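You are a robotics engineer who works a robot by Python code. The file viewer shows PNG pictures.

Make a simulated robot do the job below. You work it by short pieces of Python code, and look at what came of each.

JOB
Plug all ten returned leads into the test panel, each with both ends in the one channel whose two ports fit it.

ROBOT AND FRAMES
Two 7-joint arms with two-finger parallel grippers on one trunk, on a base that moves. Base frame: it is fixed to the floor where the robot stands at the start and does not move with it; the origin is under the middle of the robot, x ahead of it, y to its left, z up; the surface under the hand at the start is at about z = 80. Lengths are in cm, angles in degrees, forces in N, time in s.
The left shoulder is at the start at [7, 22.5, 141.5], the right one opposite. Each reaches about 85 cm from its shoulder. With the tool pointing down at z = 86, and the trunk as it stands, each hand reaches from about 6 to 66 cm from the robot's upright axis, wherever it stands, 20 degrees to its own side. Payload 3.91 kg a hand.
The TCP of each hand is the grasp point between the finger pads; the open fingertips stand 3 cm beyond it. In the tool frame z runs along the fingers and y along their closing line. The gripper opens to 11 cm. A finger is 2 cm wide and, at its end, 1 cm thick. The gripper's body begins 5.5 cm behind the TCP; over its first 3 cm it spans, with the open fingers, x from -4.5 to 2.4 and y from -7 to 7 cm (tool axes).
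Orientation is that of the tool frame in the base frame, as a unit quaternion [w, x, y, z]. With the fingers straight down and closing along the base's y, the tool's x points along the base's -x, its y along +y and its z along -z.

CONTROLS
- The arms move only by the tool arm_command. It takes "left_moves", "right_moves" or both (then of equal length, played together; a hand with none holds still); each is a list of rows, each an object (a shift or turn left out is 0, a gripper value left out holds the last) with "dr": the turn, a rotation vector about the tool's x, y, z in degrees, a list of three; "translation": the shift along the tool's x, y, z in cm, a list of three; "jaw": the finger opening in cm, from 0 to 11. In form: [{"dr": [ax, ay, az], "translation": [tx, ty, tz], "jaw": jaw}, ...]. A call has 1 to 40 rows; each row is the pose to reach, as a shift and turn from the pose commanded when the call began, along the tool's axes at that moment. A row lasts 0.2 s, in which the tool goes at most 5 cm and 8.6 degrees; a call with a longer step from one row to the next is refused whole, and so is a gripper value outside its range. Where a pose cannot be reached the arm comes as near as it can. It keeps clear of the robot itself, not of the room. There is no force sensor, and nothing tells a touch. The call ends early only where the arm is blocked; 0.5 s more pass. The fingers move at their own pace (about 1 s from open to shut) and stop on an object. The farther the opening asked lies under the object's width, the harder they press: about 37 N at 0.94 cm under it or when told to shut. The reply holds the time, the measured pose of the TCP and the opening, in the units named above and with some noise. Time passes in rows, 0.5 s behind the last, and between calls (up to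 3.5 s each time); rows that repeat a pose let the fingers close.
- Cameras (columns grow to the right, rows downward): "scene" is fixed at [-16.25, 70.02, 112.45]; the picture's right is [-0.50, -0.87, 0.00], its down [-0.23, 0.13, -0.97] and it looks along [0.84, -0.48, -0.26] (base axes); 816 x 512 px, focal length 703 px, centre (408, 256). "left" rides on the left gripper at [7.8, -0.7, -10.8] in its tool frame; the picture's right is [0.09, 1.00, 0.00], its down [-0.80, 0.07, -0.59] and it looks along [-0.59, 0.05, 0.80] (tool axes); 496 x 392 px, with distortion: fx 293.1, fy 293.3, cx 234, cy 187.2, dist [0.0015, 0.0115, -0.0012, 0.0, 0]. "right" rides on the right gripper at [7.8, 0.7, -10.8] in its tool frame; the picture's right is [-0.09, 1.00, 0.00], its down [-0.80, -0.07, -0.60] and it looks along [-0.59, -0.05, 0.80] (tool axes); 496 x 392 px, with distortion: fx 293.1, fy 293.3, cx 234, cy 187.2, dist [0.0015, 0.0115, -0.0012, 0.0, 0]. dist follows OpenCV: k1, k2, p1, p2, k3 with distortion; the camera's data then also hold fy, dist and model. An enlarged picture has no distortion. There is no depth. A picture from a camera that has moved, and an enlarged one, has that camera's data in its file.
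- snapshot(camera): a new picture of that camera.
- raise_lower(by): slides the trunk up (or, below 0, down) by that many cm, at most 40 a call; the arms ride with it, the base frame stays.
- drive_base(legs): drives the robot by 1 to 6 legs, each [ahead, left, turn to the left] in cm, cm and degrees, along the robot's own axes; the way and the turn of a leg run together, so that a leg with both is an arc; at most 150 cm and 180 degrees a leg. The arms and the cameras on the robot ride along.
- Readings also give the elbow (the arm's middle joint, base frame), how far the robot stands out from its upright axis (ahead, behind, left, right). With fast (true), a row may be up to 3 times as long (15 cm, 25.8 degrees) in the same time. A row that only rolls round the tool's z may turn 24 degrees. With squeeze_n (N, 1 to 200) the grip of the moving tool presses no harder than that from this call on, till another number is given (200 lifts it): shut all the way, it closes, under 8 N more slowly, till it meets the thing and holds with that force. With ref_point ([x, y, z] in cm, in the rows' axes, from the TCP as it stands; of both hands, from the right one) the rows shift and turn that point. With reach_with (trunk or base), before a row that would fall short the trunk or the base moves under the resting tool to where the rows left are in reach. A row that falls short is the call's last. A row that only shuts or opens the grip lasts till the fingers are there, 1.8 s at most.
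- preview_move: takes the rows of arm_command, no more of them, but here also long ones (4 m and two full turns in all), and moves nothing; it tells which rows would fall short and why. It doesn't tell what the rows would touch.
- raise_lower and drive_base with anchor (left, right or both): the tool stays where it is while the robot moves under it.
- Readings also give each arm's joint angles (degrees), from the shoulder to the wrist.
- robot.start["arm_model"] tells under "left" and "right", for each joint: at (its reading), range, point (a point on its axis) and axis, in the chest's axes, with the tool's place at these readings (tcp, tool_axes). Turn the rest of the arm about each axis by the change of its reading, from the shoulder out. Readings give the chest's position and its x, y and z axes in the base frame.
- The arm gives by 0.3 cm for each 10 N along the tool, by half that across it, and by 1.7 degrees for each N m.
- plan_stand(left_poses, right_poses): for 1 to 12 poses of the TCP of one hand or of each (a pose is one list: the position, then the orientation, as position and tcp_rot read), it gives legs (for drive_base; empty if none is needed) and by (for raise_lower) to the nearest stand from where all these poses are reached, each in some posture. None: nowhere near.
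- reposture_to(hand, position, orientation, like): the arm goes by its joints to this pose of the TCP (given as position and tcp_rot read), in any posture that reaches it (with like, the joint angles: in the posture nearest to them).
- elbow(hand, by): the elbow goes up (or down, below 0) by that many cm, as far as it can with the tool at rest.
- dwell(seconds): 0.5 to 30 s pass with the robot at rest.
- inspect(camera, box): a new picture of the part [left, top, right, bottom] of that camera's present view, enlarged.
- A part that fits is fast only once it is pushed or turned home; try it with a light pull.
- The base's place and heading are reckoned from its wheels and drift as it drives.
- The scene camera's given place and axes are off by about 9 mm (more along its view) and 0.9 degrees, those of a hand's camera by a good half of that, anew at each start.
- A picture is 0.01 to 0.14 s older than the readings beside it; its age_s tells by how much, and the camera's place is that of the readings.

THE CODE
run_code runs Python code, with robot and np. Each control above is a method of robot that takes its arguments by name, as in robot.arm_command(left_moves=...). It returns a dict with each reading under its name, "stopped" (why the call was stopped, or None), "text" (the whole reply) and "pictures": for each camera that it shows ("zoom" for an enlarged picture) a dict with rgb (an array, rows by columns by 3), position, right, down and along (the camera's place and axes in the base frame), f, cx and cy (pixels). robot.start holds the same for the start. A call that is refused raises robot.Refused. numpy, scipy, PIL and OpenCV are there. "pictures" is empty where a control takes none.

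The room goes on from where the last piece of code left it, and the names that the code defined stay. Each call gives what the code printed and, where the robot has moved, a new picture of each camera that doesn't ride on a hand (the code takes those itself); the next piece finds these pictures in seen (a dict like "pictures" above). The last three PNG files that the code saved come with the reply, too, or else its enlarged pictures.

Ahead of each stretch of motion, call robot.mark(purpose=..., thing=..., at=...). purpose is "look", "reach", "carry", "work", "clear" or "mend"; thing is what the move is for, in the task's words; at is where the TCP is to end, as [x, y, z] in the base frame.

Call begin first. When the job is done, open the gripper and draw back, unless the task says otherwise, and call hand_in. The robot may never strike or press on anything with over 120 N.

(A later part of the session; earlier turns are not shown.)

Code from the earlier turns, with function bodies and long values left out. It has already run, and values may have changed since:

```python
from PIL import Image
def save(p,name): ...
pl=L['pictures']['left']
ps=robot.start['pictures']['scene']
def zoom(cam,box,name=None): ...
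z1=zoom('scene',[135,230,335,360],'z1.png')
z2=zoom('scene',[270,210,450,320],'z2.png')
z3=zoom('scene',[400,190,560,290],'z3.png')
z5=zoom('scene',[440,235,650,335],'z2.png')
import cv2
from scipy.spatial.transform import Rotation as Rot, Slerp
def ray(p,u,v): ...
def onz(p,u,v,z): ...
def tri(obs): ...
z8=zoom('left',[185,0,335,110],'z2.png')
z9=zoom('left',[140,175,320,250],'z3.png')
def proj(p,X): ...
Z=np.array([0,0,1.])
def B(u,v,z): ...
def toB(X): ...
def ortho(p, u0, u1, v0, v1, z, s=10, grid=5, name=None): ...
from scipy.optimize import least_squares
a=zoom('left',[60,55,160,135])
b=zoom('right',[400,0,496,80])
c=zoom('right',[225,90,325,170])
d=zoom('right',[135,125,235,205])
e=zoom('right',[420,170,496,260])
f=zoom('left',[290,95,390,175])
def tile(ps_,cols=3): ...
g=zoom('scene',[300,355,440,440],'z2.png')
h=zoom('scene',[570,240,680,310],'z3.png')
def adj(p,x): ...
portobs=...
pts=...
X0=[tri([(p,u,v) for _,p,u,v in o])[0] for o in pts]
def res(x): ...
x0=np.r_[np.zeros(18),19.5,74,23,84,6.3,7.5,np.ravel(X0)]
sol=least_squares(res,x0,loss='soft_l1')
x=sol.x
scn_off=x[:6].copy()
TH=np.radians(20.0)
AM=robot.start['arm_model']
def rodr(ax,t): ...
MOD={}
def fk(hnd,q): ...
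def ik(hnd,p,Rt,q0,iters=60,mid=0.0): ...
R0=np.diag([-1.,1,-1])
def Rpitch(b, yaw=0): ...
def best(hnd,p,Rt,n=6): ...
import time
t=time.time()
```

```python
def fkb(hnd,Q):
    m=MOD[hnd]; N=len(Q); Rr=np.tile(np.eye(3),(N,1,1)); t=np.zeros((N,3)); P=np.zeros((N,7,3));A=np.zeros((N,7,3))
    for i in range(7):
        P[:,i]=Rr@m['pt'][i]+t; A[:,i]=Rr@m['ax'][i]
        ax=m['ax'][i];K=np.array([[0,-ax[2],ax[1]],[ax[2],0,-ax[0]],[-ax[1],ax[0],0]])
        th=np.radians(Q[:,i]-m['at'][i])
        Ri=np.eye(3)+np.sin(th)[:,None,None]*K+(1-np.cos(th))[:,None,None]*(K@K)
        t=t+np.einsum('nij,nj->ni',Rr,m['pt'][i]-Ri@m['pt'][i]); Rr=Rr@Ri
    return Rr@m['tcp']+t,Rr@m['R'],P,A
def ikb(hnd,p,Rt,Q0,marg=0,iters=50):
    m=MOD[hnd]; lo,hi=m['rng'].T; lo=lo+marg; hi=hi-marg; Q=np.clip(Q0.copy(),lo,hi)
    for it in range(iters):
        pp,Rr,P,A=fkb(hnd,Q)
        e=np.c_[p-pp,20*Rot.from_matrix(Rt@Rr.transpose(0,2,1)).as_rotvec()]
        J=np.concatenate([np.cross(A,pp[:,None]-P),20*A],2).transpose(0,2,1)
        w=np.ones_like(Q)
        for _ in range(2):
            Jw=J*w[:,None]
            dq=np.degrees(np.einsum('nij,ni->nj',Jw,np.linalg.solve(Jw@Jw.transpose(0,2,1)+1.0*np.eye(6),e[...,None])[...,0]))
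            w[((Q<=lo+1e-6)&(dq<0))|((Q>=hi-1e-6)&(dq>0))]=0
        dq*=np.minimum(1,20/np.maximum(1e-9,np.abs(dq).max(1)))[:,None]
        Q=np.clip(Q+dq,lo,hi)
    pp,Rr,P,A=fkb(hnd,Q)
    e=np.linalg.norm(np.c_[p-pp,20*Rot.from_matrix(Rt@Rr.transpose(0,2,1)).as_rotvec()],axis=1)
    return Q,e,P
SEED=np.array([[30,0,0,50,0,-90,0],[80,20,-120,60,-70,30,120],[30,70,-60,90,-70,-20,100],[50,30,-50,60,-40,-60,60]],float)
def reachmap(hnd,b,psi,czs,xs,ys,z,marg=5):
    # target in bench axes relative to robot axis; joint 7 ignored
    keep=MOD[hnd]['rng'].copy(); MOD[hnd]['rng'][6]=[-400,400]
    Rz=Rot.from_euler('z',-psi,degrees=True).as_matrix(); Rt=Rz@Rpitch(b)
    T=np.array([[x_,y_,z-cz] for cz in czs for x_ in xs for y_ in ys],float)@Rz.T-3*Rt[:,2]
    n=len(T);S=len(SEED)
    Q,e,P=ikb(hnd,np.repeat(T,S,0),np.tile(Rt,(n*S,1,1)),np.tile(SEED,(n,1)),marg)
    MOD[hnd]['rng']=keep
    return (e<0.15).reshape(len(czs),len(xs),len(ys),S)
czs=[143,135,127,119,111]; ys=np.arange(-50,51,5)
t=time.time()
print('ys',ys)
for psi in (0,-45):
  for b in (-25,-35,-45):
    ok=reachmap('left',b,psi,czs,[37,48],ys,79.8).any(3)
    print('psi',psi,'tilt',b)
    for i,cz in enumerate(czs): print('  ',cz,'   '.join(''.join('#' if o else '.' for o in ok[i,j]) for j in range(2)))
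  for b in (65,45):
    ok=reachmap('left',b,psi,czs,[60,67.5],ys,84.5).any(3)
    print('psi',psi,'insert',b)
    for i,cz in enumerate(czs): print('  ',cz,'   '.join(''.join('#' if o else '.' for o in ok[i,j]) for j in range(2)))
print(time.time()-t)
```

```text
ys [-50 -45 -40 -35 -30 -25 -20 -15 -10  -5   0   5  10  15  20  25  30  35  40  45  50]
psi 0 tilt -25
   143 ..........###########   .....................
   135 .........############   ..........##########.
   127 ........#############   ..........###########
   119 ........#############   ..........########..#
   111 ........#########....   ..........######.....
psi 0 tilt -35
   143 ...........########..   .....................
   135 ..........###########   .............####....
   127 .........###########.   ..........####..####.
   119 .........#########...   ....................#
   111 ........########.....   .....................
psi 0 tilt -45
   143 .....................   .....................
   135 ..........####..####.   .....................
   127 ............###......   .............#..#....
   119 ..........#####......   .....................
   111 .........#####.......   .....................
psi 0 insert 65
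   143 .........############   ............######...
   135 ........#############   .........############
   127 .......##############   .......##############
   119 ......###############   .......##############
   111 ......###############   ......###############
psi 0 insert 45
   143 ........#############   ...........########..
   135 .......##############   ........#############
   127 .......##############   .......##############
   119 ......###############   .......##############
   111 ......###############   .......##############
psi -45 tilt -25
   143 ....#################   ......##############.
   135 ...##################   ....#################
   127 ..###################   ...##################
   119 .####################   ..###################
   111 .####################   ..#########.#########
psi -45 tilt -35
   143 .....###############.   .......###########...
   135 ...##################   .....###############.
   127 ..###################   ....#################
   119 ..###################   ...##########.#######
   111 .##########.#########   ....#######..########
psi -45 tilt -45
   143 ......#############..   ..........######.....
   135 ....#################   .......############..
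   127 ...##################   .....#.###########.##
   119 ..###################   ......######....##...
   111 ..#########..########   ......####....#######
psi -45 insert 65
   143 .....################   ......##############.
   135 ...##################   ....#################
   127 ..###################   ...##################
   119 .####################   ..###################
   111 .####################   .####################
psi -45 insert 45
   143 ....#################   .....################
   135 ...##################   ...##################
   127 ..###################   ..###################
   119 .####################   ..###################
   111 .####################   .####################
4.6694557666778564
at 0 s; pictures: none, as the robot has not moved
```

```python
SEED=np.array([[30,0,0,50,0,-90,60],[80,20,-120,60,-70,30,150],[30,70,-60,90,-70,-20,150],[50,30,-50,60,-40,-60,100],[20,60,0,60,-60,-60,130],[0,50,30,60,-30,-60,60]],float)
def reachmap2(hnd,b,psi,czs,xs,ys,z,marg=10,yaw=0):
    Rz=Rot.from_euler('z',-psi,degrees=True).as_matrix(); Rt=Rz@Rpitch(b,yaw)
    T=np.array([[x_,y_,z-cz] for cz in czs for x_ in xs for y_ in ys],float)@Rz.T-3*Rt[:,2]
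    n=len(T);S=len(SEED)
    Q,e,P=ikb(hnd,np.repeat(T,S,0),np.tile(Rt,(n*S,1,1)),np.tile(SEED,(n,1)),marg)
    return (e<0.15).reshape(len(czs),len(xs),len(ys),S),Q.reshape(len(czs),len(xs),len(ys),S,7)
czs=[135,127,119]; ys=np.arange(-60,61,5)
print('ys',ys)
for psi in (-45,-60,-75,-90):
  print('psi',psi,' pick front | pick back | insert near | insert far')
  ok1,Q1=reachmap2('left',-45,psi,czs,[38,49],ys,80.1)
  ok2,Q2=reachmap2('left',45,psi,czs,[61,68.5],ys,85)
  for i,cz in enumerate(czs): print('  ',cz,' | '.join(''.join(('#' if y_ else '0') if o else '.' for o,y_ in zip(ok[i,j].any(1),ys)) for ok in(ok1,ok2) for j in range(2)))
  for k in (6,9,12,15):
      for ok,Q in((ok1,Q1),(ok2,Q2)):
          s=ok[1,0,k]; print('     y',ys[k],[list(map(int,q)) for q in Q[1,0,k][s][:3]])
psc=adj(ps,scn_off)
ortho(psc,35,100,-80,60,79.7,10,5,'z1.png');
print(toB(onz(psc,530,209,79.3)),toB(onz(psc,725,240,79.3)),toB(onz(psc,0,357,79.3)))
```

```text
ys [-60 -55 -50 -45 -40 -35 -30 -25 -20 -15 -10  -5   0   5  10  15  20  25  30  35  40  45  50  55  60]
psi -45  pick front | pick back | insert near | insert far
   135 ......######0##########.. | .........###0#####.##.... | .....#######0############ | .....#######0###########.
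   127 .....#######0###########. | .......#..##0###......... | ....########0############ | ....########0############
   119 ....#.......0#.########## | .........###............. | ...#########0############ | ....########0############
     y -30 [[70, -2, -131, 20, -67, 72, 161], [70, -2, -131, 20, -67, 72, 161]]
     y -30 [[37, 22, -57, 74, 13, -81, 78], [60, 22, -77, 64, -61, -68, 158], [54, 23, -69, 67, -54, -74, 147]]
     y -15 [[67, 39, -101, 69, -72, 35, 161], [66, 39, -99, 69, -73, 34, 161]]
     y -15 [[16, 45, -46, 101, 12, -80, 80], [43, 49, -65, 96, -61, -73, 157], [40, 49, -62, 96, -58, -74, 153]]
     y 0 [[71, 62, -113, 89, -65, 34, 157], [59, 63, -97, 87, -73, 29, 153]]
     y 0 [[-25, 53, -10, 116, 13, -67, 73], [57, 79, -98, 116, -31, -63, 147], [27, 79, -67, 116, -26, -65, 138]]
     y 15 [[72, 80, -123, 92, -68, 31, 138], [46, 81, -92, 90, -73, 28, 136]]
     y 15 [[-48, 21, 30, 120, -5, -46, 54], [66, 104, -125, 120, 9, -47, 112], [7, 102, -73, 120, 11, -48, 125]]
psi -60  pick front | pick back | insert near | insert far
   135 .....#######0#########... | .......#####0#######..... | ...#########0###########. | ....########0##########..
   127 ....##...###0##########.. | .....#.#####0#########... | ..##########0############ | ...#########0###########.
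   119 ...#........0#########... | .......####..##########.. | ..##########0.##########. | ..##########0############
     y -30 []
     y -30 [[21, 39, -42, 89, 13, -85, 82], [41, 41, -53, 80, -67, -77, 161], [39, 41, -50, 81, -65, -79, 157]]
     y -15 [[45, 62, -76, 82, -74, 27, 162], [45, 62, -76, 82, -74, 27, 162]]
     y -15 [[-14, 53, -17, 111, 14, -79, 83], [9, 64, -33, 107, -58, -74, 158], [7, 64, -31, 108, -56, -75, 155]]
     y 0 [[64, 83, -113, 98, -57, 33, 157], [14, 82, -58, 96, -65, 29, 153]]
     y 0 [[-55, 41, 17, 122, 16, -60, 72], [20, 98, -77, 122, -14, -61, 150], [11, 98, -68, 122, -15, -61, 152]]
     y 15 [[65, 98, -126, 96, -58, 34, 136], [3, 97, -73, 98, -45, 38, 143]]
     y 15 [[-54, 1, 49, 120, -14, -38, 53], [36, 112, -119, 120, 28, -43, 122], [-1, 109, -90, 119, 33, -46, 133]]
psi -75  pick front | pick back | insert near | insert far
   135 ....########0########.... | ......######0######...... | ..##########0#########... | ...#########0#########...
   127 ..###...####0#####...#... | ....########0########.... | .###########0##########.. | ..##########0#########...
   119 ...........#0######...... | .....####.##0#####....... | ###########..##########.. | .###########0#########...
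     y -30 []
     y -30 [[-6, 47, -14, 100, 14, -84, 83], [10, 53, -19, 93, -69, -80, 161], [9, 53, -18, 93, -68, -80, 160]]
     y -15 [[-12, 76, -23, 91, -67, 29, 161], [-12, 76, -23, 91, -67, 29, 161]]
     y -15 [[-47, 44, 13, 118, 17, -74, 82], [-52, 70, 18, 116, -48, -69, 161], [-52, 70, 18, 116, -48, -69, 161]]
     y 0 [[47, 99, -112, 102, -40, 38, 158], [21, 99, -91, 103, -33, 39, 161]]
     y 0 [[-54, 0, 39, 124, 8, -49, 50], [0, 109, -83, 124, 6, -57, 160], [16, 109, -96, 124, 8, -57, 153]]
     y 15 [[50, 106, -135, 96, -32, 42, 142], [0, 100, -99, 98, -7, 45, 156]]
     y 15 [[12, 106, -125, 114, 50, -44, 138], [-7, 103, -110, 114, 52, -47, 142], [-55, 105, -71, 114, 57, -52, 152]]
psi -90  pick front | pick back | insert near | insert far
   135 ...########.......##..... | .....#######0#####....... | .###########0.###.###.... | ..##########0#######.....
   127 .###...##.##0.......#.... | ...#########0............ | ############0########.... | .###########0########....
   119 #........###0##.......... | ....########0##.......... | ############0########.... | ############0########....
     y -30 []
     y -30 [[-35, 39, 16, 107, 17, -80, 79], [-31, 56, 18, 102, -64, -75, 161], [-31, 56, 18, 102, -64, -75, 161]]
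     y -15 []
     y -15 [[-55, 14, 32, 120, 24, -63, 59], [-55, 14, 32, 120, 24, -63, 59], [81, 120, -132, 120, -28, -62, 159]]
     y 0 [[48, 108, -135, 101, -17, 44, 161], [48, 108, -135, 101, -17, 44, 161]]
     y 0 [[19, 110, -123, 121, 28, -53, 156]]
     y 15 []
     y 15 [[-15, 88, -126, 104, 66, -53, 159], [-4, 88, -136, 104, 66, -54, 160]]
[ 87.64 -64.24  79.3 ] [ 45.61 -63.14  79.3 ] [89.   45.17 79.3 ]
at 0 s; pictures: z1.png
```

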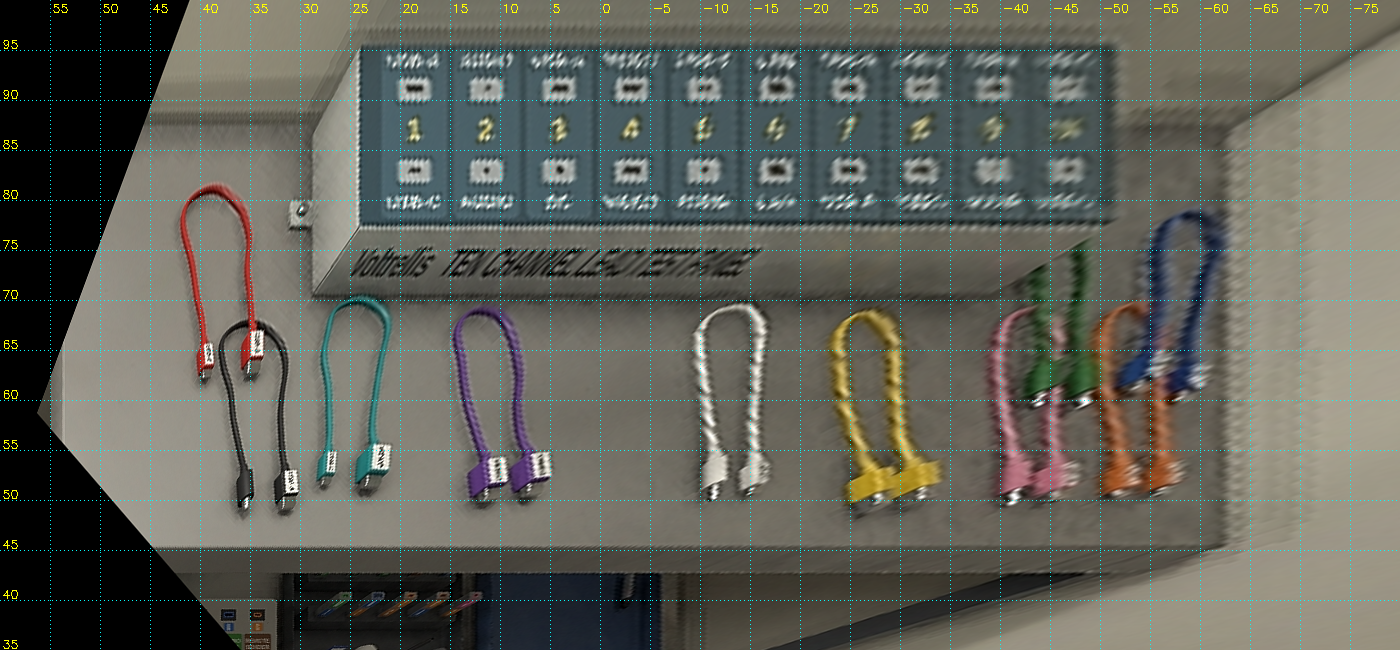

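```python
def q2R(q): return Rot.from_quat([q[1],q[2],q[3],q[0]]).as_matrix()
def R2q(Rm): q=Rot.from_matrix(Rm).as_quat(); return [q[3],q[0],q[1],q[2]]
ST=dict(robot.start)
CMD={h_:(np.array(ST[h_+'_position'],float),q2R(ST[h_+'_tcp_rot'])) for h_ in('left','right')}
def mkrows(p0,Ra,poses):
    rows=[]
    for it in poses:
        p,Rm=it[0],it[1]
        r={'translation':[float(v) for v in Ra.T@(p-p0)],'dr':[float(v) for v in np.degrees(Rot.from_matrix(Ra.T@Rm).as_rotvec())]}
        if len(it)>2 and it[2] is not None: r['jaw']=float(it[2])
        rows.append(r)
    return rows
p0,Ra=CMD['right']
for tgt in ([18,-12,95],[16,-16,92],[20,-8,100]):
    r=robot.preview_move(right_moves=mkrows(p0,Ra,[(np.array(tgt,float),Ra)])); print(r['text'], r.keys())
print(help(robot.arm_command)); print([m for m in dir(robot) if not m.startswith('_')])
```

```text
every row is in reach dict_keys(['stopped', 'text', 'every row is in reach', 'pictures'])
every row is in reach dict_keys(['stopped', 'text', 'every row is in reach', 'pictures'])
every row is in reach dict_keys(['stopped', 'text', 'every row is in reach', 'pictures'])
Help on function call in module __main__:

call(**given)

None
['Refused', 'start']
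at 0 s; pictures: scene
```

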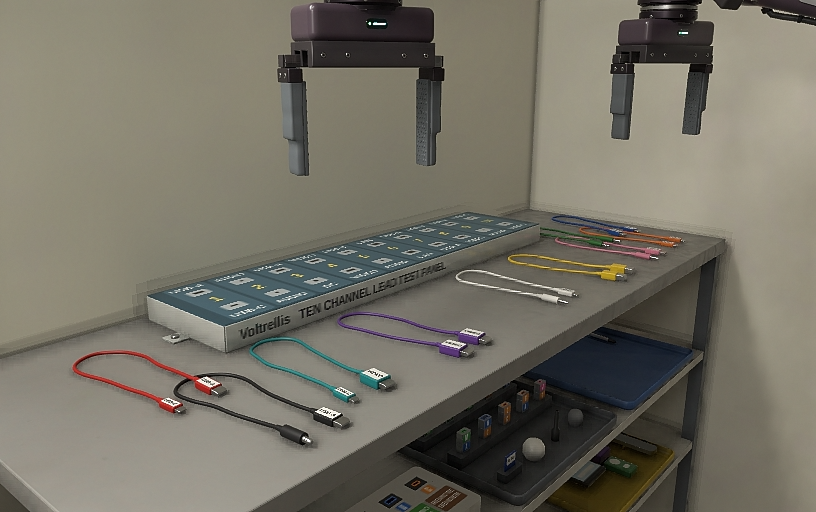

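```python
LOG=[]
def upd(r):
    for k in r:
        if k not in('pictures','text'): ST[k]=r[k]
def interp(pA,RA,pB,RB,n,ease=False):
    sl=Slerp([0,1],Rot.from_matrix([RA,RB])); out=[]
    for i in range(1,n+1):
        s=i/n
        if ease: s=s*s*(3-2*s)
        out.append((pA+(pB-pA)*s,sl(s).as_matrix()))
    return out
def send(hnd,poses,**kw):
    p0,Ra=CMD[hnd]
    r=robot.arm_command(**{hnd+'_moves':mkrows(p0,Ra,poses)},**kw); upd(r)
    CMD[hnd]=(np.array(poses[-1][0]),np.array(poses[-1][1]))
    pm=np.array(r[hnd+'_position']);Rm=q2R(r[hnd+'_tcp_rot'])
    print('t',r['t'],'stopped',r['stopped'],'| err',pm-CMD[hnd][0],np.degrees(Rot.from_matrix(Rm@CMD[hnd][1].T).as_rotvec()),'gap',r[hnd+'_finger_gap'],'q',r[hnd+'_joint angles'])
    return r
robot.mark(purpose='clear',thing='idle right hand, drawn in clear of the bench and the side wall',at=[18,-12,98])
p0,Ra=CMD['right']
r=send('right',interp(p0,Ra,np.array([18,-12,98.]),Ra,10,True)); print(r['text'])
pr2=robot.snapshot(camera='right')['pictures']['right']
Image.fromarray(pr2['rgb']).resize((992,784),Image.LANCZOS).save('r.png')
```

```text
t 3.1 stopped None | err [-0.07 -0.12 -0.23] [ 0. -0.  0.] gap 11.01 q [-37.4, 33.0, -35.8, 136.4, 6.9, -88.2, 40.2]
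t: 3.1
left_position: [39.08, 42.08, 104.88]
left_tcp_rot: [-0.001, 0.0, 1.0, -0.001]
left_finger_gap: 10.99
left_joint angles: [27.2, 76.3, -37.0, 101.8, -83.6, -13.7, 108.4]
left_elbow: [12.03, 51.52, 134.9]
right_position: [17.93, -12.12, 97.77]
right_tcp_rot: [-0.001, 0.0, 1.0, -0.001]
right_finger_gap: 11.01
right_joint angles: [-37.4, 33.0, -35.8, 136.4, 6.9, -88.2, 40.2]
right_elbow: [-7.2, -37.9, 119.95]
right joints allow a turn about the tool's z of: [160.0, -250.0]
trunk travel left (down, up): [-91.0, 3.0]
robot x, y, heading: [0.25, -0.53, 0.2]
stands out: [44.6, 26.5, 58.4, 45.4]
chest position: [0.26, 0.04, 141.39]
chest axes: [[1.0, 0.0, -0.0017], [0.0, 1.0, -0.0012], [0.0017, 0.0012, 1.0]]
at 3 s; pictures: scene, r.png
```

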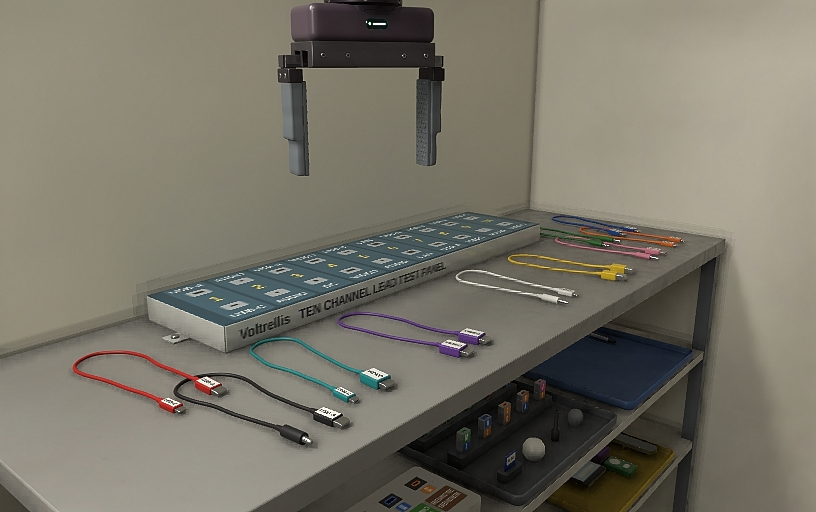

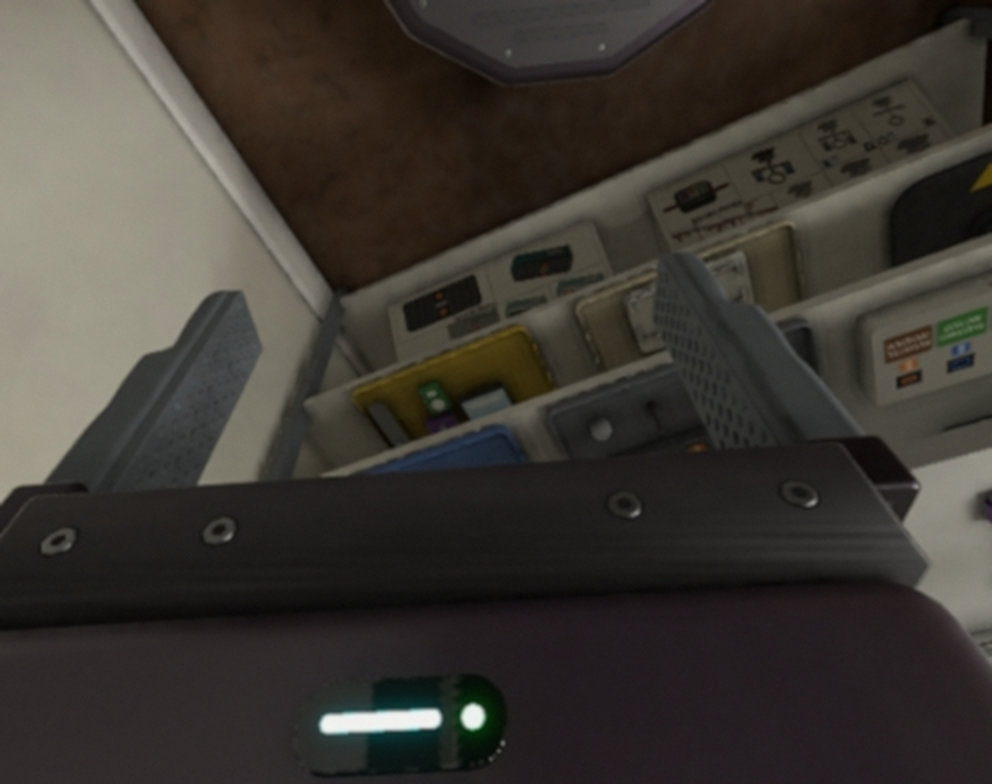

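```python
def margin_tab(psi,cz,targets,ur=15.5):
    Rz=Rot.from_euler('z',-psi,degrees=True).as_matrix()
    T=[];RR=[]
    for (u,y,z,b,yaw) in targets:
        Rt=Rz@Rpitch(b,yaw); T.append(Rz@np.array([u-ur,y,z-cz])-3*Rt[:,2]); RR.append(Rt)
    T=np.array(T);RR=np.array(RR);n=len(T);S=len(SEED); out=np.full(n,-1); Qb=np.zeros((n,7))
    for mg in (0,5,10,15,20,25):
        Q,e,P=ikb('left',np.repeat(T,S,0),np.repeat(RR,S,0),np.tile(SEED,(n,1)),mg,40)
        ok=(e<0.15).reshape(n,S)
        for i in range(n):
            if ok[i].any(): out[i]=mg; Qb[i]=Q.reshape(n,S,7)[i][ok[i]][-1]
    return out,Qb
tg=[(63.5,-23,80.1,-45,0),(63.5,-13,80.1,-45,0),(63.5,28,80.1,-45,0)]+[(53,y,80.1,-45,0) for y in(-30,-20,-10,0,15,28)]+[(53,10,80.1,-45,-35),(53,-10,80.1,-45,35)]+[(83,y,85,45,0) for y in(-30,-15,0,15,45)]+[(75.5,y,85,45,0) for y in(-30,-15,0,15,45)]
for psi in(-40,-50,-60,-70):
    for cz in(128,133,138):
        o,Qb=margin_tab(psi,cz,tg); print(psi,cz,o[:3],o[3:9],o[9:11],o[11:16],o[16:])
o,Qb=margin_tab(-55,133,tg)
for t_,m_,q_ in zip(tg,o,Qb): print(t_,m_,q_.round())
```

```text
-40 128 [10  5  5] [10 10 10 15 15 10] [10 -1] [25 25 25 25 25] [25 25 25 25 25]
-40 133 [-1 10 10] [10 15 15 15 20 20] [15  5] [25 25 25 25 25] [25 25 25 25 25]
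-40 138 [-1 -1 10] [-1 15 20 20 25 25] [15 10] [20 25 25 25 25] [25 25 25 25 25]
-50 128 [ 5 15 10] [10 10 10 15 20 25] [10 -1] [25 25 25 25 25] [25 25 25 20 25]
-50 133 [10 15 20] [15 10 15 20 25 25] [15  5] [25 25 25 25 25] [25 25 25 25 25]
-50 138 [-1 15 15] [15 15 20 20 25 25] [20 10] [25 25 25 25 25] [25 25 25 25 25]
-60 128 [15 15 25] [10  5 10 15 25 25] [15  0] [25 25 25 25 25] [25 25 20 25 25]
-60 133 [15 20 25] [10 10 15 20 25 25] [20  5] [25 25 25 25 25] [25 25 25 25 25]
-60 138 [15 20 25] [20 15 20 25 25 25] [25 10] [25 25 25 25 25] [25 25 25 25 25]
-70 128 [15 20 25] [ 5  5 10 15 25 20] [20  0] [25 25 25 25 25] [25 25 20 20 20]
-70 133 [20 20 25] [10 10 15 25 20 20] [25 10] [25 25 25 25 25] [25 25 25 25 25]
-70 138 [15 25 25] [15 15 20 25 25 25] [25 15] [25 25 25 25 15] [25 25 25 25 25]
(63.5, -23, 80.1, -45, 0) 10 [  42.   11.   50.   18.  -47. -105.   70.]
(63.5, -13, 80.1, -45, 0) 20 [  66.   38. -124.   42.  -64.   61.  148.]
(63.5, 28, 80.1, -45, 0) 25 [  38.   71. -121.   45.  -58.   62.  113.]
(53, -30, 80.1, -45, 0) 15 [  47.   -6.   26.   18.   69. -100.  -24.]
(53, -20, 80.1, -45, 0) 10 [ 53.  39. -88.  56. -74.  31. 155.]
(53, -10, 80.1, -45, 0) 15 [ 48.  56. -89.  75. -68.  29. 156.]
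(53, 0, 80.1, -45, 0) 20 [ 38.  69. -86.  84. -64.  29. 150.]
(53, 15, 80.1, -45, 0) 25 [  6.  82. -66.  85. -59.  32. 135.]
(53, 28, 80.1, -45, 0) 25 [-12.  85. -66.  76. -48.  41. 125.]
(53, 10, 80.1, -45, -35) 15 [  62.   65. -121.   88.  -68.   20.  128.]
(53, -10, 80.1, -45, 35) 5 [-14.  44.  -2.  84. -79.   1. 165.]
(83, -30, 85, 45, 0) 25 [ 31.  30. -46.  65.   9. -69.  83.]
(83, -15, 85, 45, 0) 25 [  2.  45. -27.  90.  12. -67.  79.]
(83, 0, 85, 45, 0) 25 [-33.  41.   6. 102.  10. -53.  70.]
(83, 15, 85, 45, 0) 25 [-40.  15.  40. 102.  -9. -36.  48.]
(83, 45, 85, 45, 0) 25 [-41.  24.  79.  58. -43.  -7.  32.]
(75.5, -30, 85, 45, 0) 25 [ 30.  32. -55.  76.   8. -79.  92.]
(75.5, -15, 85, 45, 0) 25 [  3.  52. -43. 100.  20. -75.  86.]
(75.5, 0, 85, 45, 0) 25 [-39.  33.   1. 111.  32. -54.  50.]
(75.5, 15, 85, 45, 0) 25 [-21.  97. -67. 111.  32. -50. 129.]
(75.5, 45, 85, 45, 0) 25 [-41.  11.  86.  70. -48.  -9.  27.]
at 3 s; pictures: none, as the robot has not moved
```

```python
def leg_to(xy,hd):
    x_,y_,h0=ST['robot x, y, heading']; th=np.radians(hd-h0); h0=np.radians(h0)
    d=np.array([[np.cos(h0),np.sin(h0)],[-np.sin(h0),np.cos(h0)]])@(np.array(xy)-[x_,y_])
    if abs(th)>1e-6:
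        M=np.array([[np.sin(th),-(1-np.cos(th))],[1-np.cos(th),np.sin(th)]])/th; d=np.linalg.solve(M,d)
    return [float(d[0]),float(d[1]),float(np.degrees(th))]
leg=leg_to(B(15.5,8,0)[:2]+[0.25,-0.4],-45); print(leg)
robot.mark(purpose='reach',thing='red lead (stand from which plug and panel are reached)',at=[39.1,42.1,104.9])
r=robot.drive_base(legs=[leg],anchor='left'); upd(r); print(r['text'])
pl2=robot.snapshot(camera='left')['pictures']['left']; pr3=robot.snapshot(camera='right')['pictures']['right']
Image.fromarray(tile([pl2['rgb'],pr3['rgb']],2)).save('l.png')
print(toB(ST['chest position']))
```

```text
[6.160612617489528, 16.914738376068478, -45.20000000000001]
t: 10.1
left_position: [39.96, 40.26, 104.98]
left_tcp_rot: [-0.001, 0.012, 1.0, 0.0]
left_finger_gap: 10.99
left_joint angles: [16.5, 132.6, -123.1, 142.0, 8.6, -10.9, 111.8]
left_elbow: [45.57, 43.32, 159.67]
right_position: [15.28, -9.09, 97.82]
right_tcp_rot: [-0.001, 0.397, 0.918, 0.0]
right_finger_gap: 11.01
right_joint angles: [-37.4, 32.7, -35.5, 136.3, 6.9, -88.3, 39.9]
right_elbow: [-20.66, -8.26, 120.09]
trunk travel left (down, up): [-91.0, 3.0]
robot x, y, heading: [12.24, 12.37, -46.7]
stands out: [26.5, 26.5, 53.3, 45.3]
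chest position: [12.1, 12.29, 141.48]
chest axes: [[0.6849, -0.7287, -0.0007], [0.7287, 0.6849, -0.001], [0.0012, 0.0002, 1.0]]
[ 15.57   7.41 141.48]
at 10 s; pictures: scene, l.png
```

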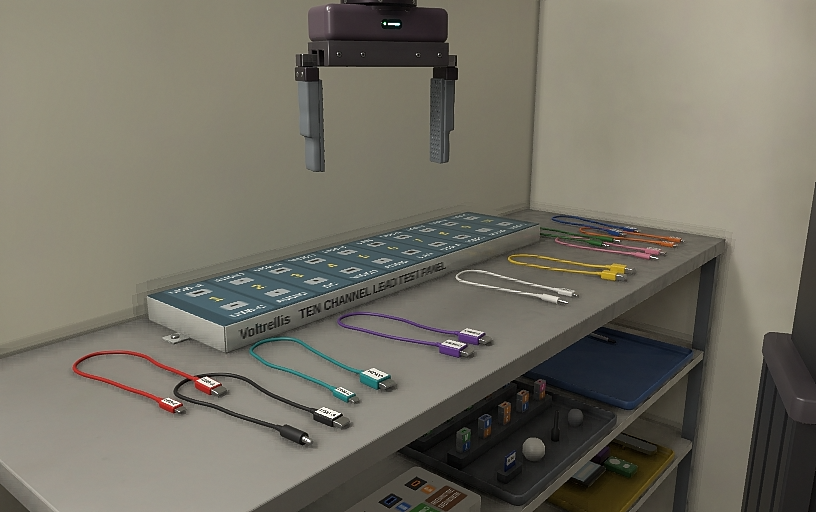

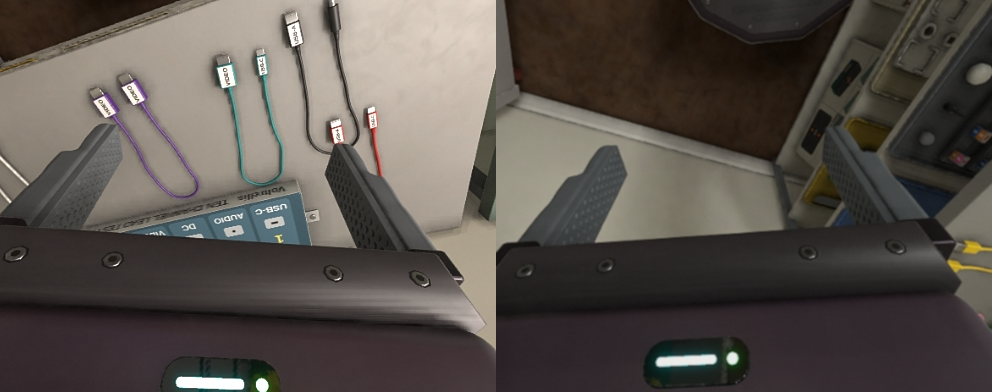

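```python
def sync(hnd='left'):
    CMD[hnd]=(np.array(ST[hnd+'_position'],float),q2R(ST[hnd+'_tcp_rot']))
sync('left');sync('right')
def RT(b,yaw=0): return Rpitch(b,np.degrees(TH)+yaw)
def tcp_of(F,Rm): return F-3*Rm[:,2]
def nsteps(pA,RA,pB,RB,dl=4.2,da=7.5):
    return int(np.ceil(max(np.linalg.norm(pB-pA)/dl,np.degrees(Rot.from_matrix(RA.T@RB).magnitude())/da,1)))
def smooth_path(keys,dl=4.0,da=7.5,ramp=2.0):
    # keys: list of (p,R); corner-rounded path, trapezoid speed
    P=np.array([k[0] for k in keys]); Rs=Rot.from_matrix([k[1] for k in keys])
    seg=np.array([max(np.linalg.norm(P[i+1]-P[i])/dl,np.degrees((Rs[i].inv()*Rs[i+1]).magnitude())/da,1e-3) for i in range(len(keys)-1)])
    s=np.r_[0,np.cumsum(seg)]; Ltot=s[-1]; sl=Slerp(s,Rs)
    n=int(np.ceil(Ltot+min(ramp,Ltot)))
    n=max(n,1); tt=(np.arange(n*20)+0.5)/20; rr=min(ramp,n/2)
    vel=np.minimum(1,np.minimum(tt,n-tt)/rr); cs=np.cumsum(vel); cs=cs/cs[-1]*Ltot
    out=[]
    for si in cs[19::20]:
        si=min(si,Ltot); w=min(0.8,si,Ltot-si); ss=np.clip(si+np.linspace(-w,w,9),0,Ltot)
        p=np.array([np.interp(ss,s,P[:,j]).mean() for j in range(3)])
        out.append((p,sl(ss).mean().as_matrix()))
    return out
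def withjaw(poses,j0,j1,start=0,end=1):
    n=len(poses); return [(p,Rm,j0+(j1-j0)*np.clip(((i+1)/n-start)/(end-start),0,1)) for i,(p,Rm) in enumerate(poses)]
def preview(poses,hnd='left'):
    r=robot.preview_move(**{hnd+'_moves':mkrows(*CMD[hnd],poses)}); return r['text']
PICS=[]
def shot(box=None,tag=''):
    p=robot.snapshot(camera='left')['pictures']['left'] if box is None else robot.inspect(camera='left',box=[float(v) for v in box])['pictures']['zoom']
    p=dict(p); p['tag']=tag; p['tcp']=np.array(ST['left_position']); p['t']=ST['t']; p['stand']=STAND; PICS.append(p); return p
STAND=1
# calibration zooms from here, standing still
c0=[shot(b_,'c0') for b_ in ([70,60,170,140],[195,35,295,115],[265,0,365,80],[305,90,405,170],[225,170,325,250])]
Rt=RT(-45); Fh=B(64,35,89)
path=withjaw(smooth_path([CMD['left'],(tcp_of(Fh,Rt),Rt)]),11,3.4)
print(len(path),preview(path))
print(preview([(tcp_of(Fh,Rt),Rt),(tcp_of(B(64,35,80.1),Rt),Rt),(tcp_of(B(70,30,92),RT(0)),RT(0)),(tcp_of(B(83,23.7,85),RT(45)),RT(45))]))
Image.fromarray(tile([x['rgb'] for x in c0])).save('z1.png')
```

```text
9 every row is in reach
every row is in reach
at 10 s; pictures: scene, z1.png
```

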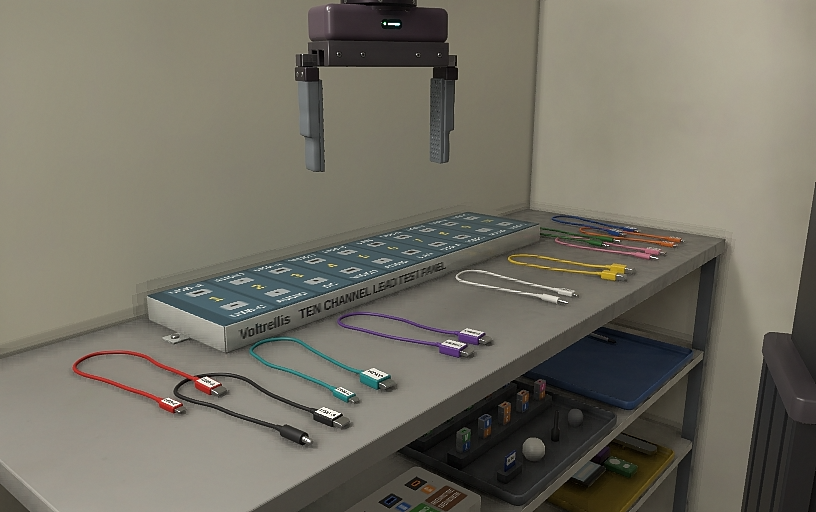

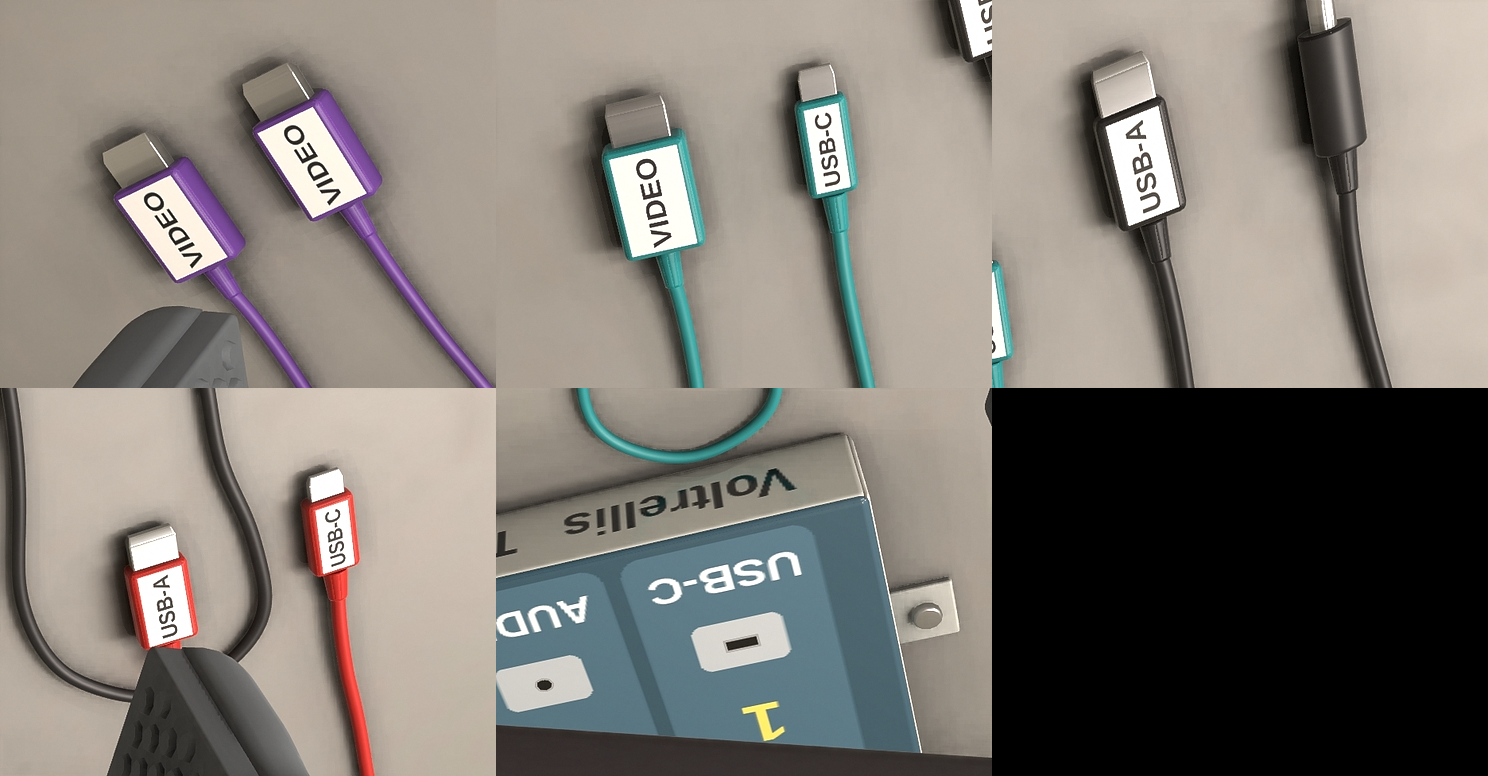

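```python
robot.mark(purpose='reach',thing='red lead, USB-A plug',at=list(tcp_of(B(64,35,80.1),Rt)))
r=send('left',path); print(ST['left_elbow'],ST['chest position'],ST['trunk travel left (down, up)'])
p=shot(None,'h1'); Image.fromarray(p['rgb']).resize((992,784),Image.LANCZOS).save('l.png')
```

```text
t 12.8 stopped None | err [-0.15  0.37 -0.15] [ 0.03 -0.14 -0.43] gap 3.35 q [10.0, 80.9, -115.2, 55.1, -6.9, 67.1, 149.4]
[54.72, 42.33, 134.79] [12.11, 12.34, 141.51] [-91.0, 3.0]
at 13 s; pictures: scene, l.png
```

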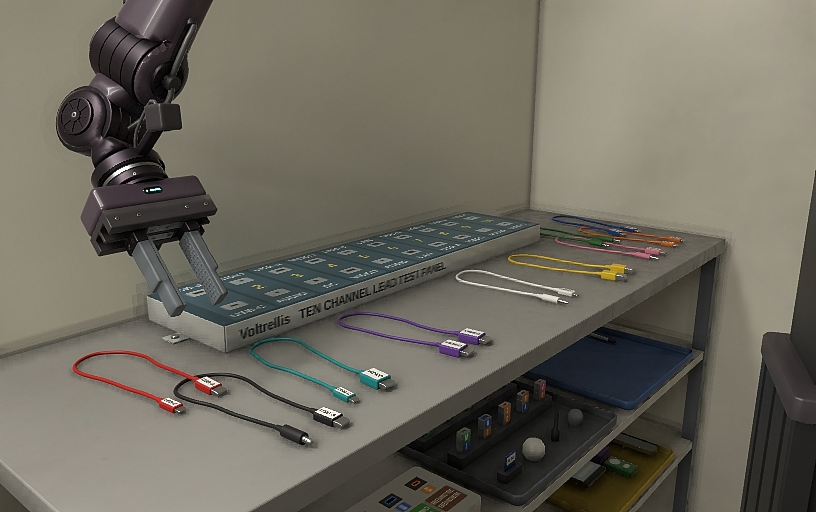

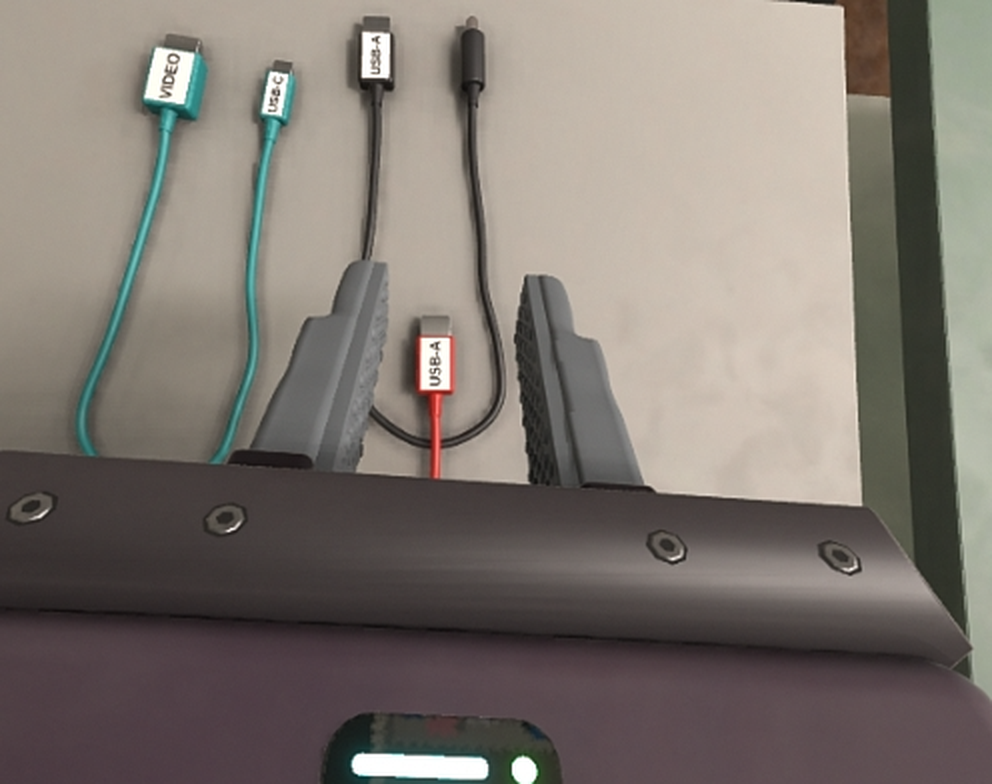

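```python
c1=[shot(b_,'c1') for b_ in ([45,5,145,85],[160,0,260,80],[170,135,270,215],[160,115,290,215])]
Image.fromarray(tile([x['rgb'] for x in c1],2)).save('z1.png')
def camR(p):
    M=np.array([p['right'],p['down'],p['along']]).T; u_,s_,vt=np.linalg.svd(M); return u_@vt
for p_,rd in((pl,robot.start),(pl2,dict(left_position=[39.96,40.26,104.98],left_tcp_rot=[-0.001,0.012,1.0,0.0])),(p,ST),(c1[-1],ST)):
    Rm=q2R(rd['left_tcp_rot']); print(np.round(Rm.T@(p_['position']-rd['left_position']),3).tolist(),np.round(Rm.T@camR(p_),4).tolist(),p_['position'].tolist(),p_['right'].tolist())
zz=zoom('scene',[40,0,280,330],'z2.png')
```

```text
[7.872, -0.862, -10.753] [[0.0889, -0.8009, -0.5921], [0.996, 0.0712, 0.0533], [-0.0006, -0.5945, 0.8041]] [31.23, 41.25, 115.66] [-0.0889, 0.996, -0.0012]
[8.001, -0.552, -10.864] [[0.085, -0.8012, -0.5923], [0.9964, 0.0677, 0.0515], [-0.0011, -0.5946, 0.8041]] [31.97, 39.9, 115.86] [-0.0611, 0.9981, 0.0012]
[7.803, -0.58, -10.772] [[0.0892, -0.8013, -0.5915], [0.996, 0.073, 0.0513], [0.002, -0.5937, 0.8047]] [52.15, 56.02, 104.11] [-0.3945, 0.9169, 0.0611]
[7.803, -0.58, -10.772] [[0.0892, -0.8013, -0.5915], [0.996, 0.073, 0.0513], [0.002, -0.5937, 0.8047]] [52.15, 56.02, 104.11] [-0.3945, 0.9169, 0.0611]
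at 13 s; pictures: z1.png, z2.png
```

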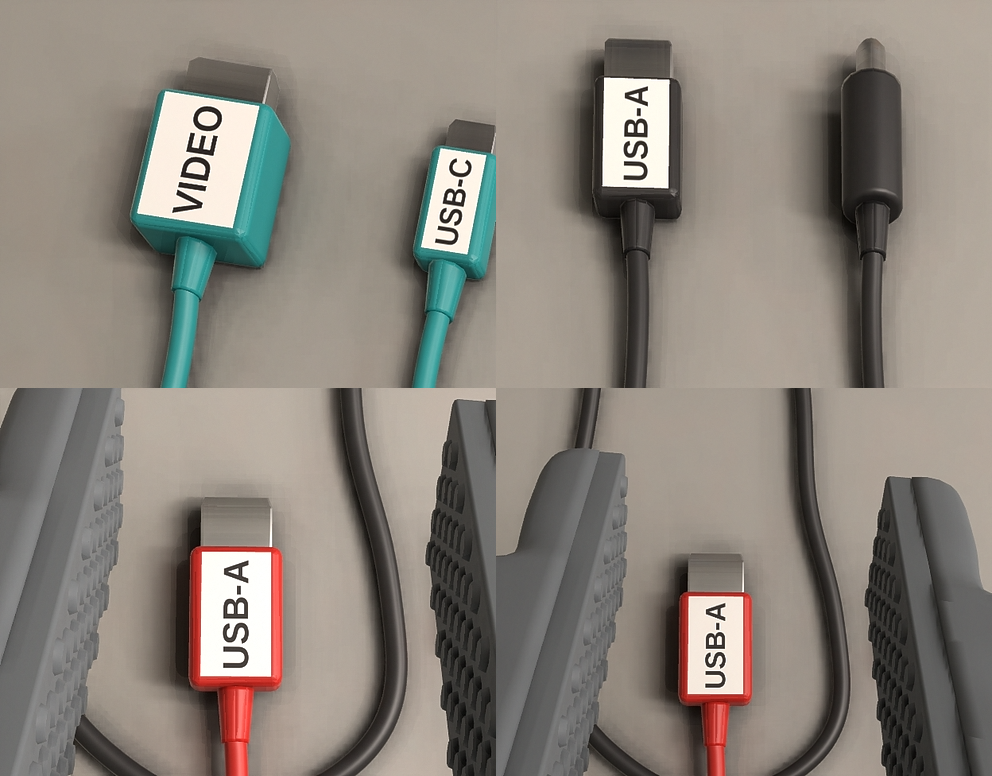

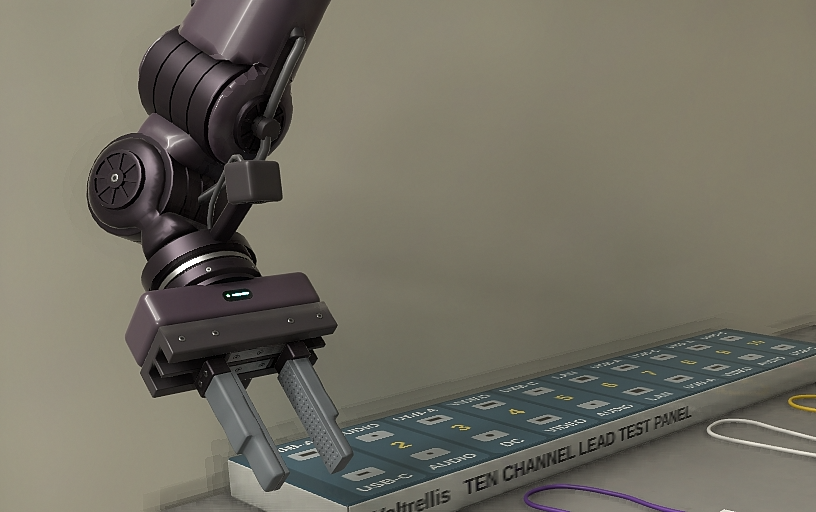

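```python
from scipy.ndimage import map_coordinates, gaussian_filter
def edge_search(img,pts,nrm,rad,sign=0,sig=0.8):
    # img float HxW or HxWxC; returns offset along nrm and strength
    ts=np.arange(-rad,rad+0.01,0.5)
    xy=pts[:,None]+ts[None,:,None]*nrm[:,None]
    tang=np.c_[-nrm[:,1],nrm[:,0]]
    ch=[img] if img.ndim==2 else [img[...,i] for i in range(img.shape[2])]
    G=[]
    for c_ in ch:
        v=sum(map_coordinates(c_,[xy[...,1]+k*tang[:,None,1],xy[...,0]+k*tang[:,None,0]],order=1,mode='nearest') for k in(-1,0,1))/3
        v=gaussian_filter(v,(0,sig*2),order=(0,1),mode='nearest')*2
        G.append(v)
    G=np.array(G)
    g_=np.sqrt((G**2).mean(0)) if sign==0 else sign*G.mean(0)
    i=np.clip(g_.argmax(1),1,len(ts)-2); k=np.arange(len(pts))
    a_,b_,c_=g_[k,i-1],g_[k,i],g_[k,i+1]
    d_=np.clip(0.5*(a_-c_)/np.minimum(a_-2*b_+c_,-1e-6),-1,1)
    return ts[i]+0.5*d_,b_
def refine_quad(p,quad,rad=4):
    img=p['rgb'].astype(float).min(2); quad=np.array(quad,float); cen=quad.mean(0)
    for it in range(2):
        lines=[]
        for i in range(4):
            A_,B_=quad[i],quad[(i+1)%4]; t_=(B_-A_)/np.linalg.norm(B_-A_); n_=np.array([-t_[1],t_[0]])
            if n_@(A_-cen)<0: n_=-n_
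            pts=A_+np.linspace(0.1,0.9,25)[:,None]*(B_-A_)
            off,st=edge_search(img,pts,np.tile(n_,(25,1)),rad if it==0 else 2,-1)
            E=(pts+off[:,None]*n_).astype(np.float32)
            vx,vy,x0_,y0_=cv2.fitLine(E,cv2.DIST_HUBER,0.3,0.01,0.01).ravel()
            lines.append(np.cross([x0_,y0_,1],[x0_+vx,y0_+vy,1]))
        quad=np.array([(lambda h_:h_[:2]/h_[2])(np.cross(lines[i-1],lines[i])) for i in range(4)])
    return quad
# corner order: front-right(bench -v), front-left, rear-left, rear-right   (picture: top-left, top-right, bottom-right, bottom-left)
LAB={'tealV':[(c0[1],[(112,152),(184,137),(201,244),(131,258)]),(c1[0],[(166,92),(257,106),(234,228),(136,214)])],
'tealC':[(c0[1],[(304,102),(341,95),(351,186),(314,193)]),(c1[0],[(441,149),(486,155),(467,254),(421,248)])],
'blkA':[(c0[2],[(110,121),(166,104),(189,210),(133,226)]),(c1[1],[(109,79),(174,79),(173,187),(106,187)])],
'redA':[(c0[3],[(136,183),(181,174),(192,249),(147,259)]),(c1[2],[(202,164),(271,165),(269,288),(198,288)])]}
ims=[]
for k in LAB:
    LAB[k]=[(p_,refine_quad(p_,q_)) for p_,q_ in LAB[k]]
    print(k,[q_.round(1).tolist() for _,q_ in LAB[k]])
    Xs=[tri([(p_,*q_[i]) for p_,q_ in LAB[k]]) for i in range(4)]
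    X=np.array([x_[0] for x_ in Xs]); print('   ',toB(X.mean(0)),np.linalg.norm(X-np.roll(X,1,0),axis=1),X[:,2],[round(x_[1][0],3) for x_ in Xs])
fz=[shot(b_,'fing') for b_ in ([150,110,232,175],[235,115,317,180])]
Image.fromarray(tile([cv2.resize(x['rgb'],None,fx=1.5,fy=1.5,interpolation=cv2.INTER_CUBIC) for x in fz],2)).save('z1.png')
```

```text
tealV [[[111.6, 155.4], [178.9, 138.5], [201.1, 242.8], [135.9, 257.0]], [[164.7, 90.6], [259.2, 105.5], [232.1, 227.7], [136.3, 212.9]]]
    [52.9  22.9  80.83] [2.39 1.62 2.41 1.62] [80.8  80.77 80.88 80.87] [np.float64(0.074), np.float64(0.08), np.float64(0.05), np.float64(0.05)]
tealC [[[306.9, 106.0], [341.1, 97.3], [354.2, 186.5], [319.4, 194.3]], [[439.9, 147.7], [486.0, 154.8], [466.9, 254.0], [420.4, 246.8]]]
    [53.01 27.15 80.44] [1.99 0.81 2.01 0.83] [80.41 80.39 80.49 80.48] [np.float64(0.077), np.float64(0.075), np.float64(0.05), np.float64(0.036)]
blkA [[[113.0, 126.2], [165.6, 105.1], [187.0, 206.2], [136.1, 225.9]], [[107.6, 77.0], [173.0, 79.2], [172.1, 187.8], [105.7, 185.9]]]
    [50.9  31.28 80.64] [2.13 1.17 2.13 1.17] [80.64 80.64 80.64 80.64] [np.float64(0.053), np.float64(0.054), np.float64(0.052), np.float64(0.051)]
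redA [[[135.7, 185.9], [181.1, 178.1], [192.5, 245.9], [149.3, 259.0]], [[201.2, 163.2], [270.6, 163.5], [270.5, 288.2], [199.9, 287.6]]]
    [64.26 34.72 80.69] [2.18 1.17 2.11 1.17] [80.48 80.72 80.77 80.78] [np.float64(0.061), np.float64(0.042), np.float64(0.045), np.float64(0.04)]
at 13 s; pictures: z1.png
```

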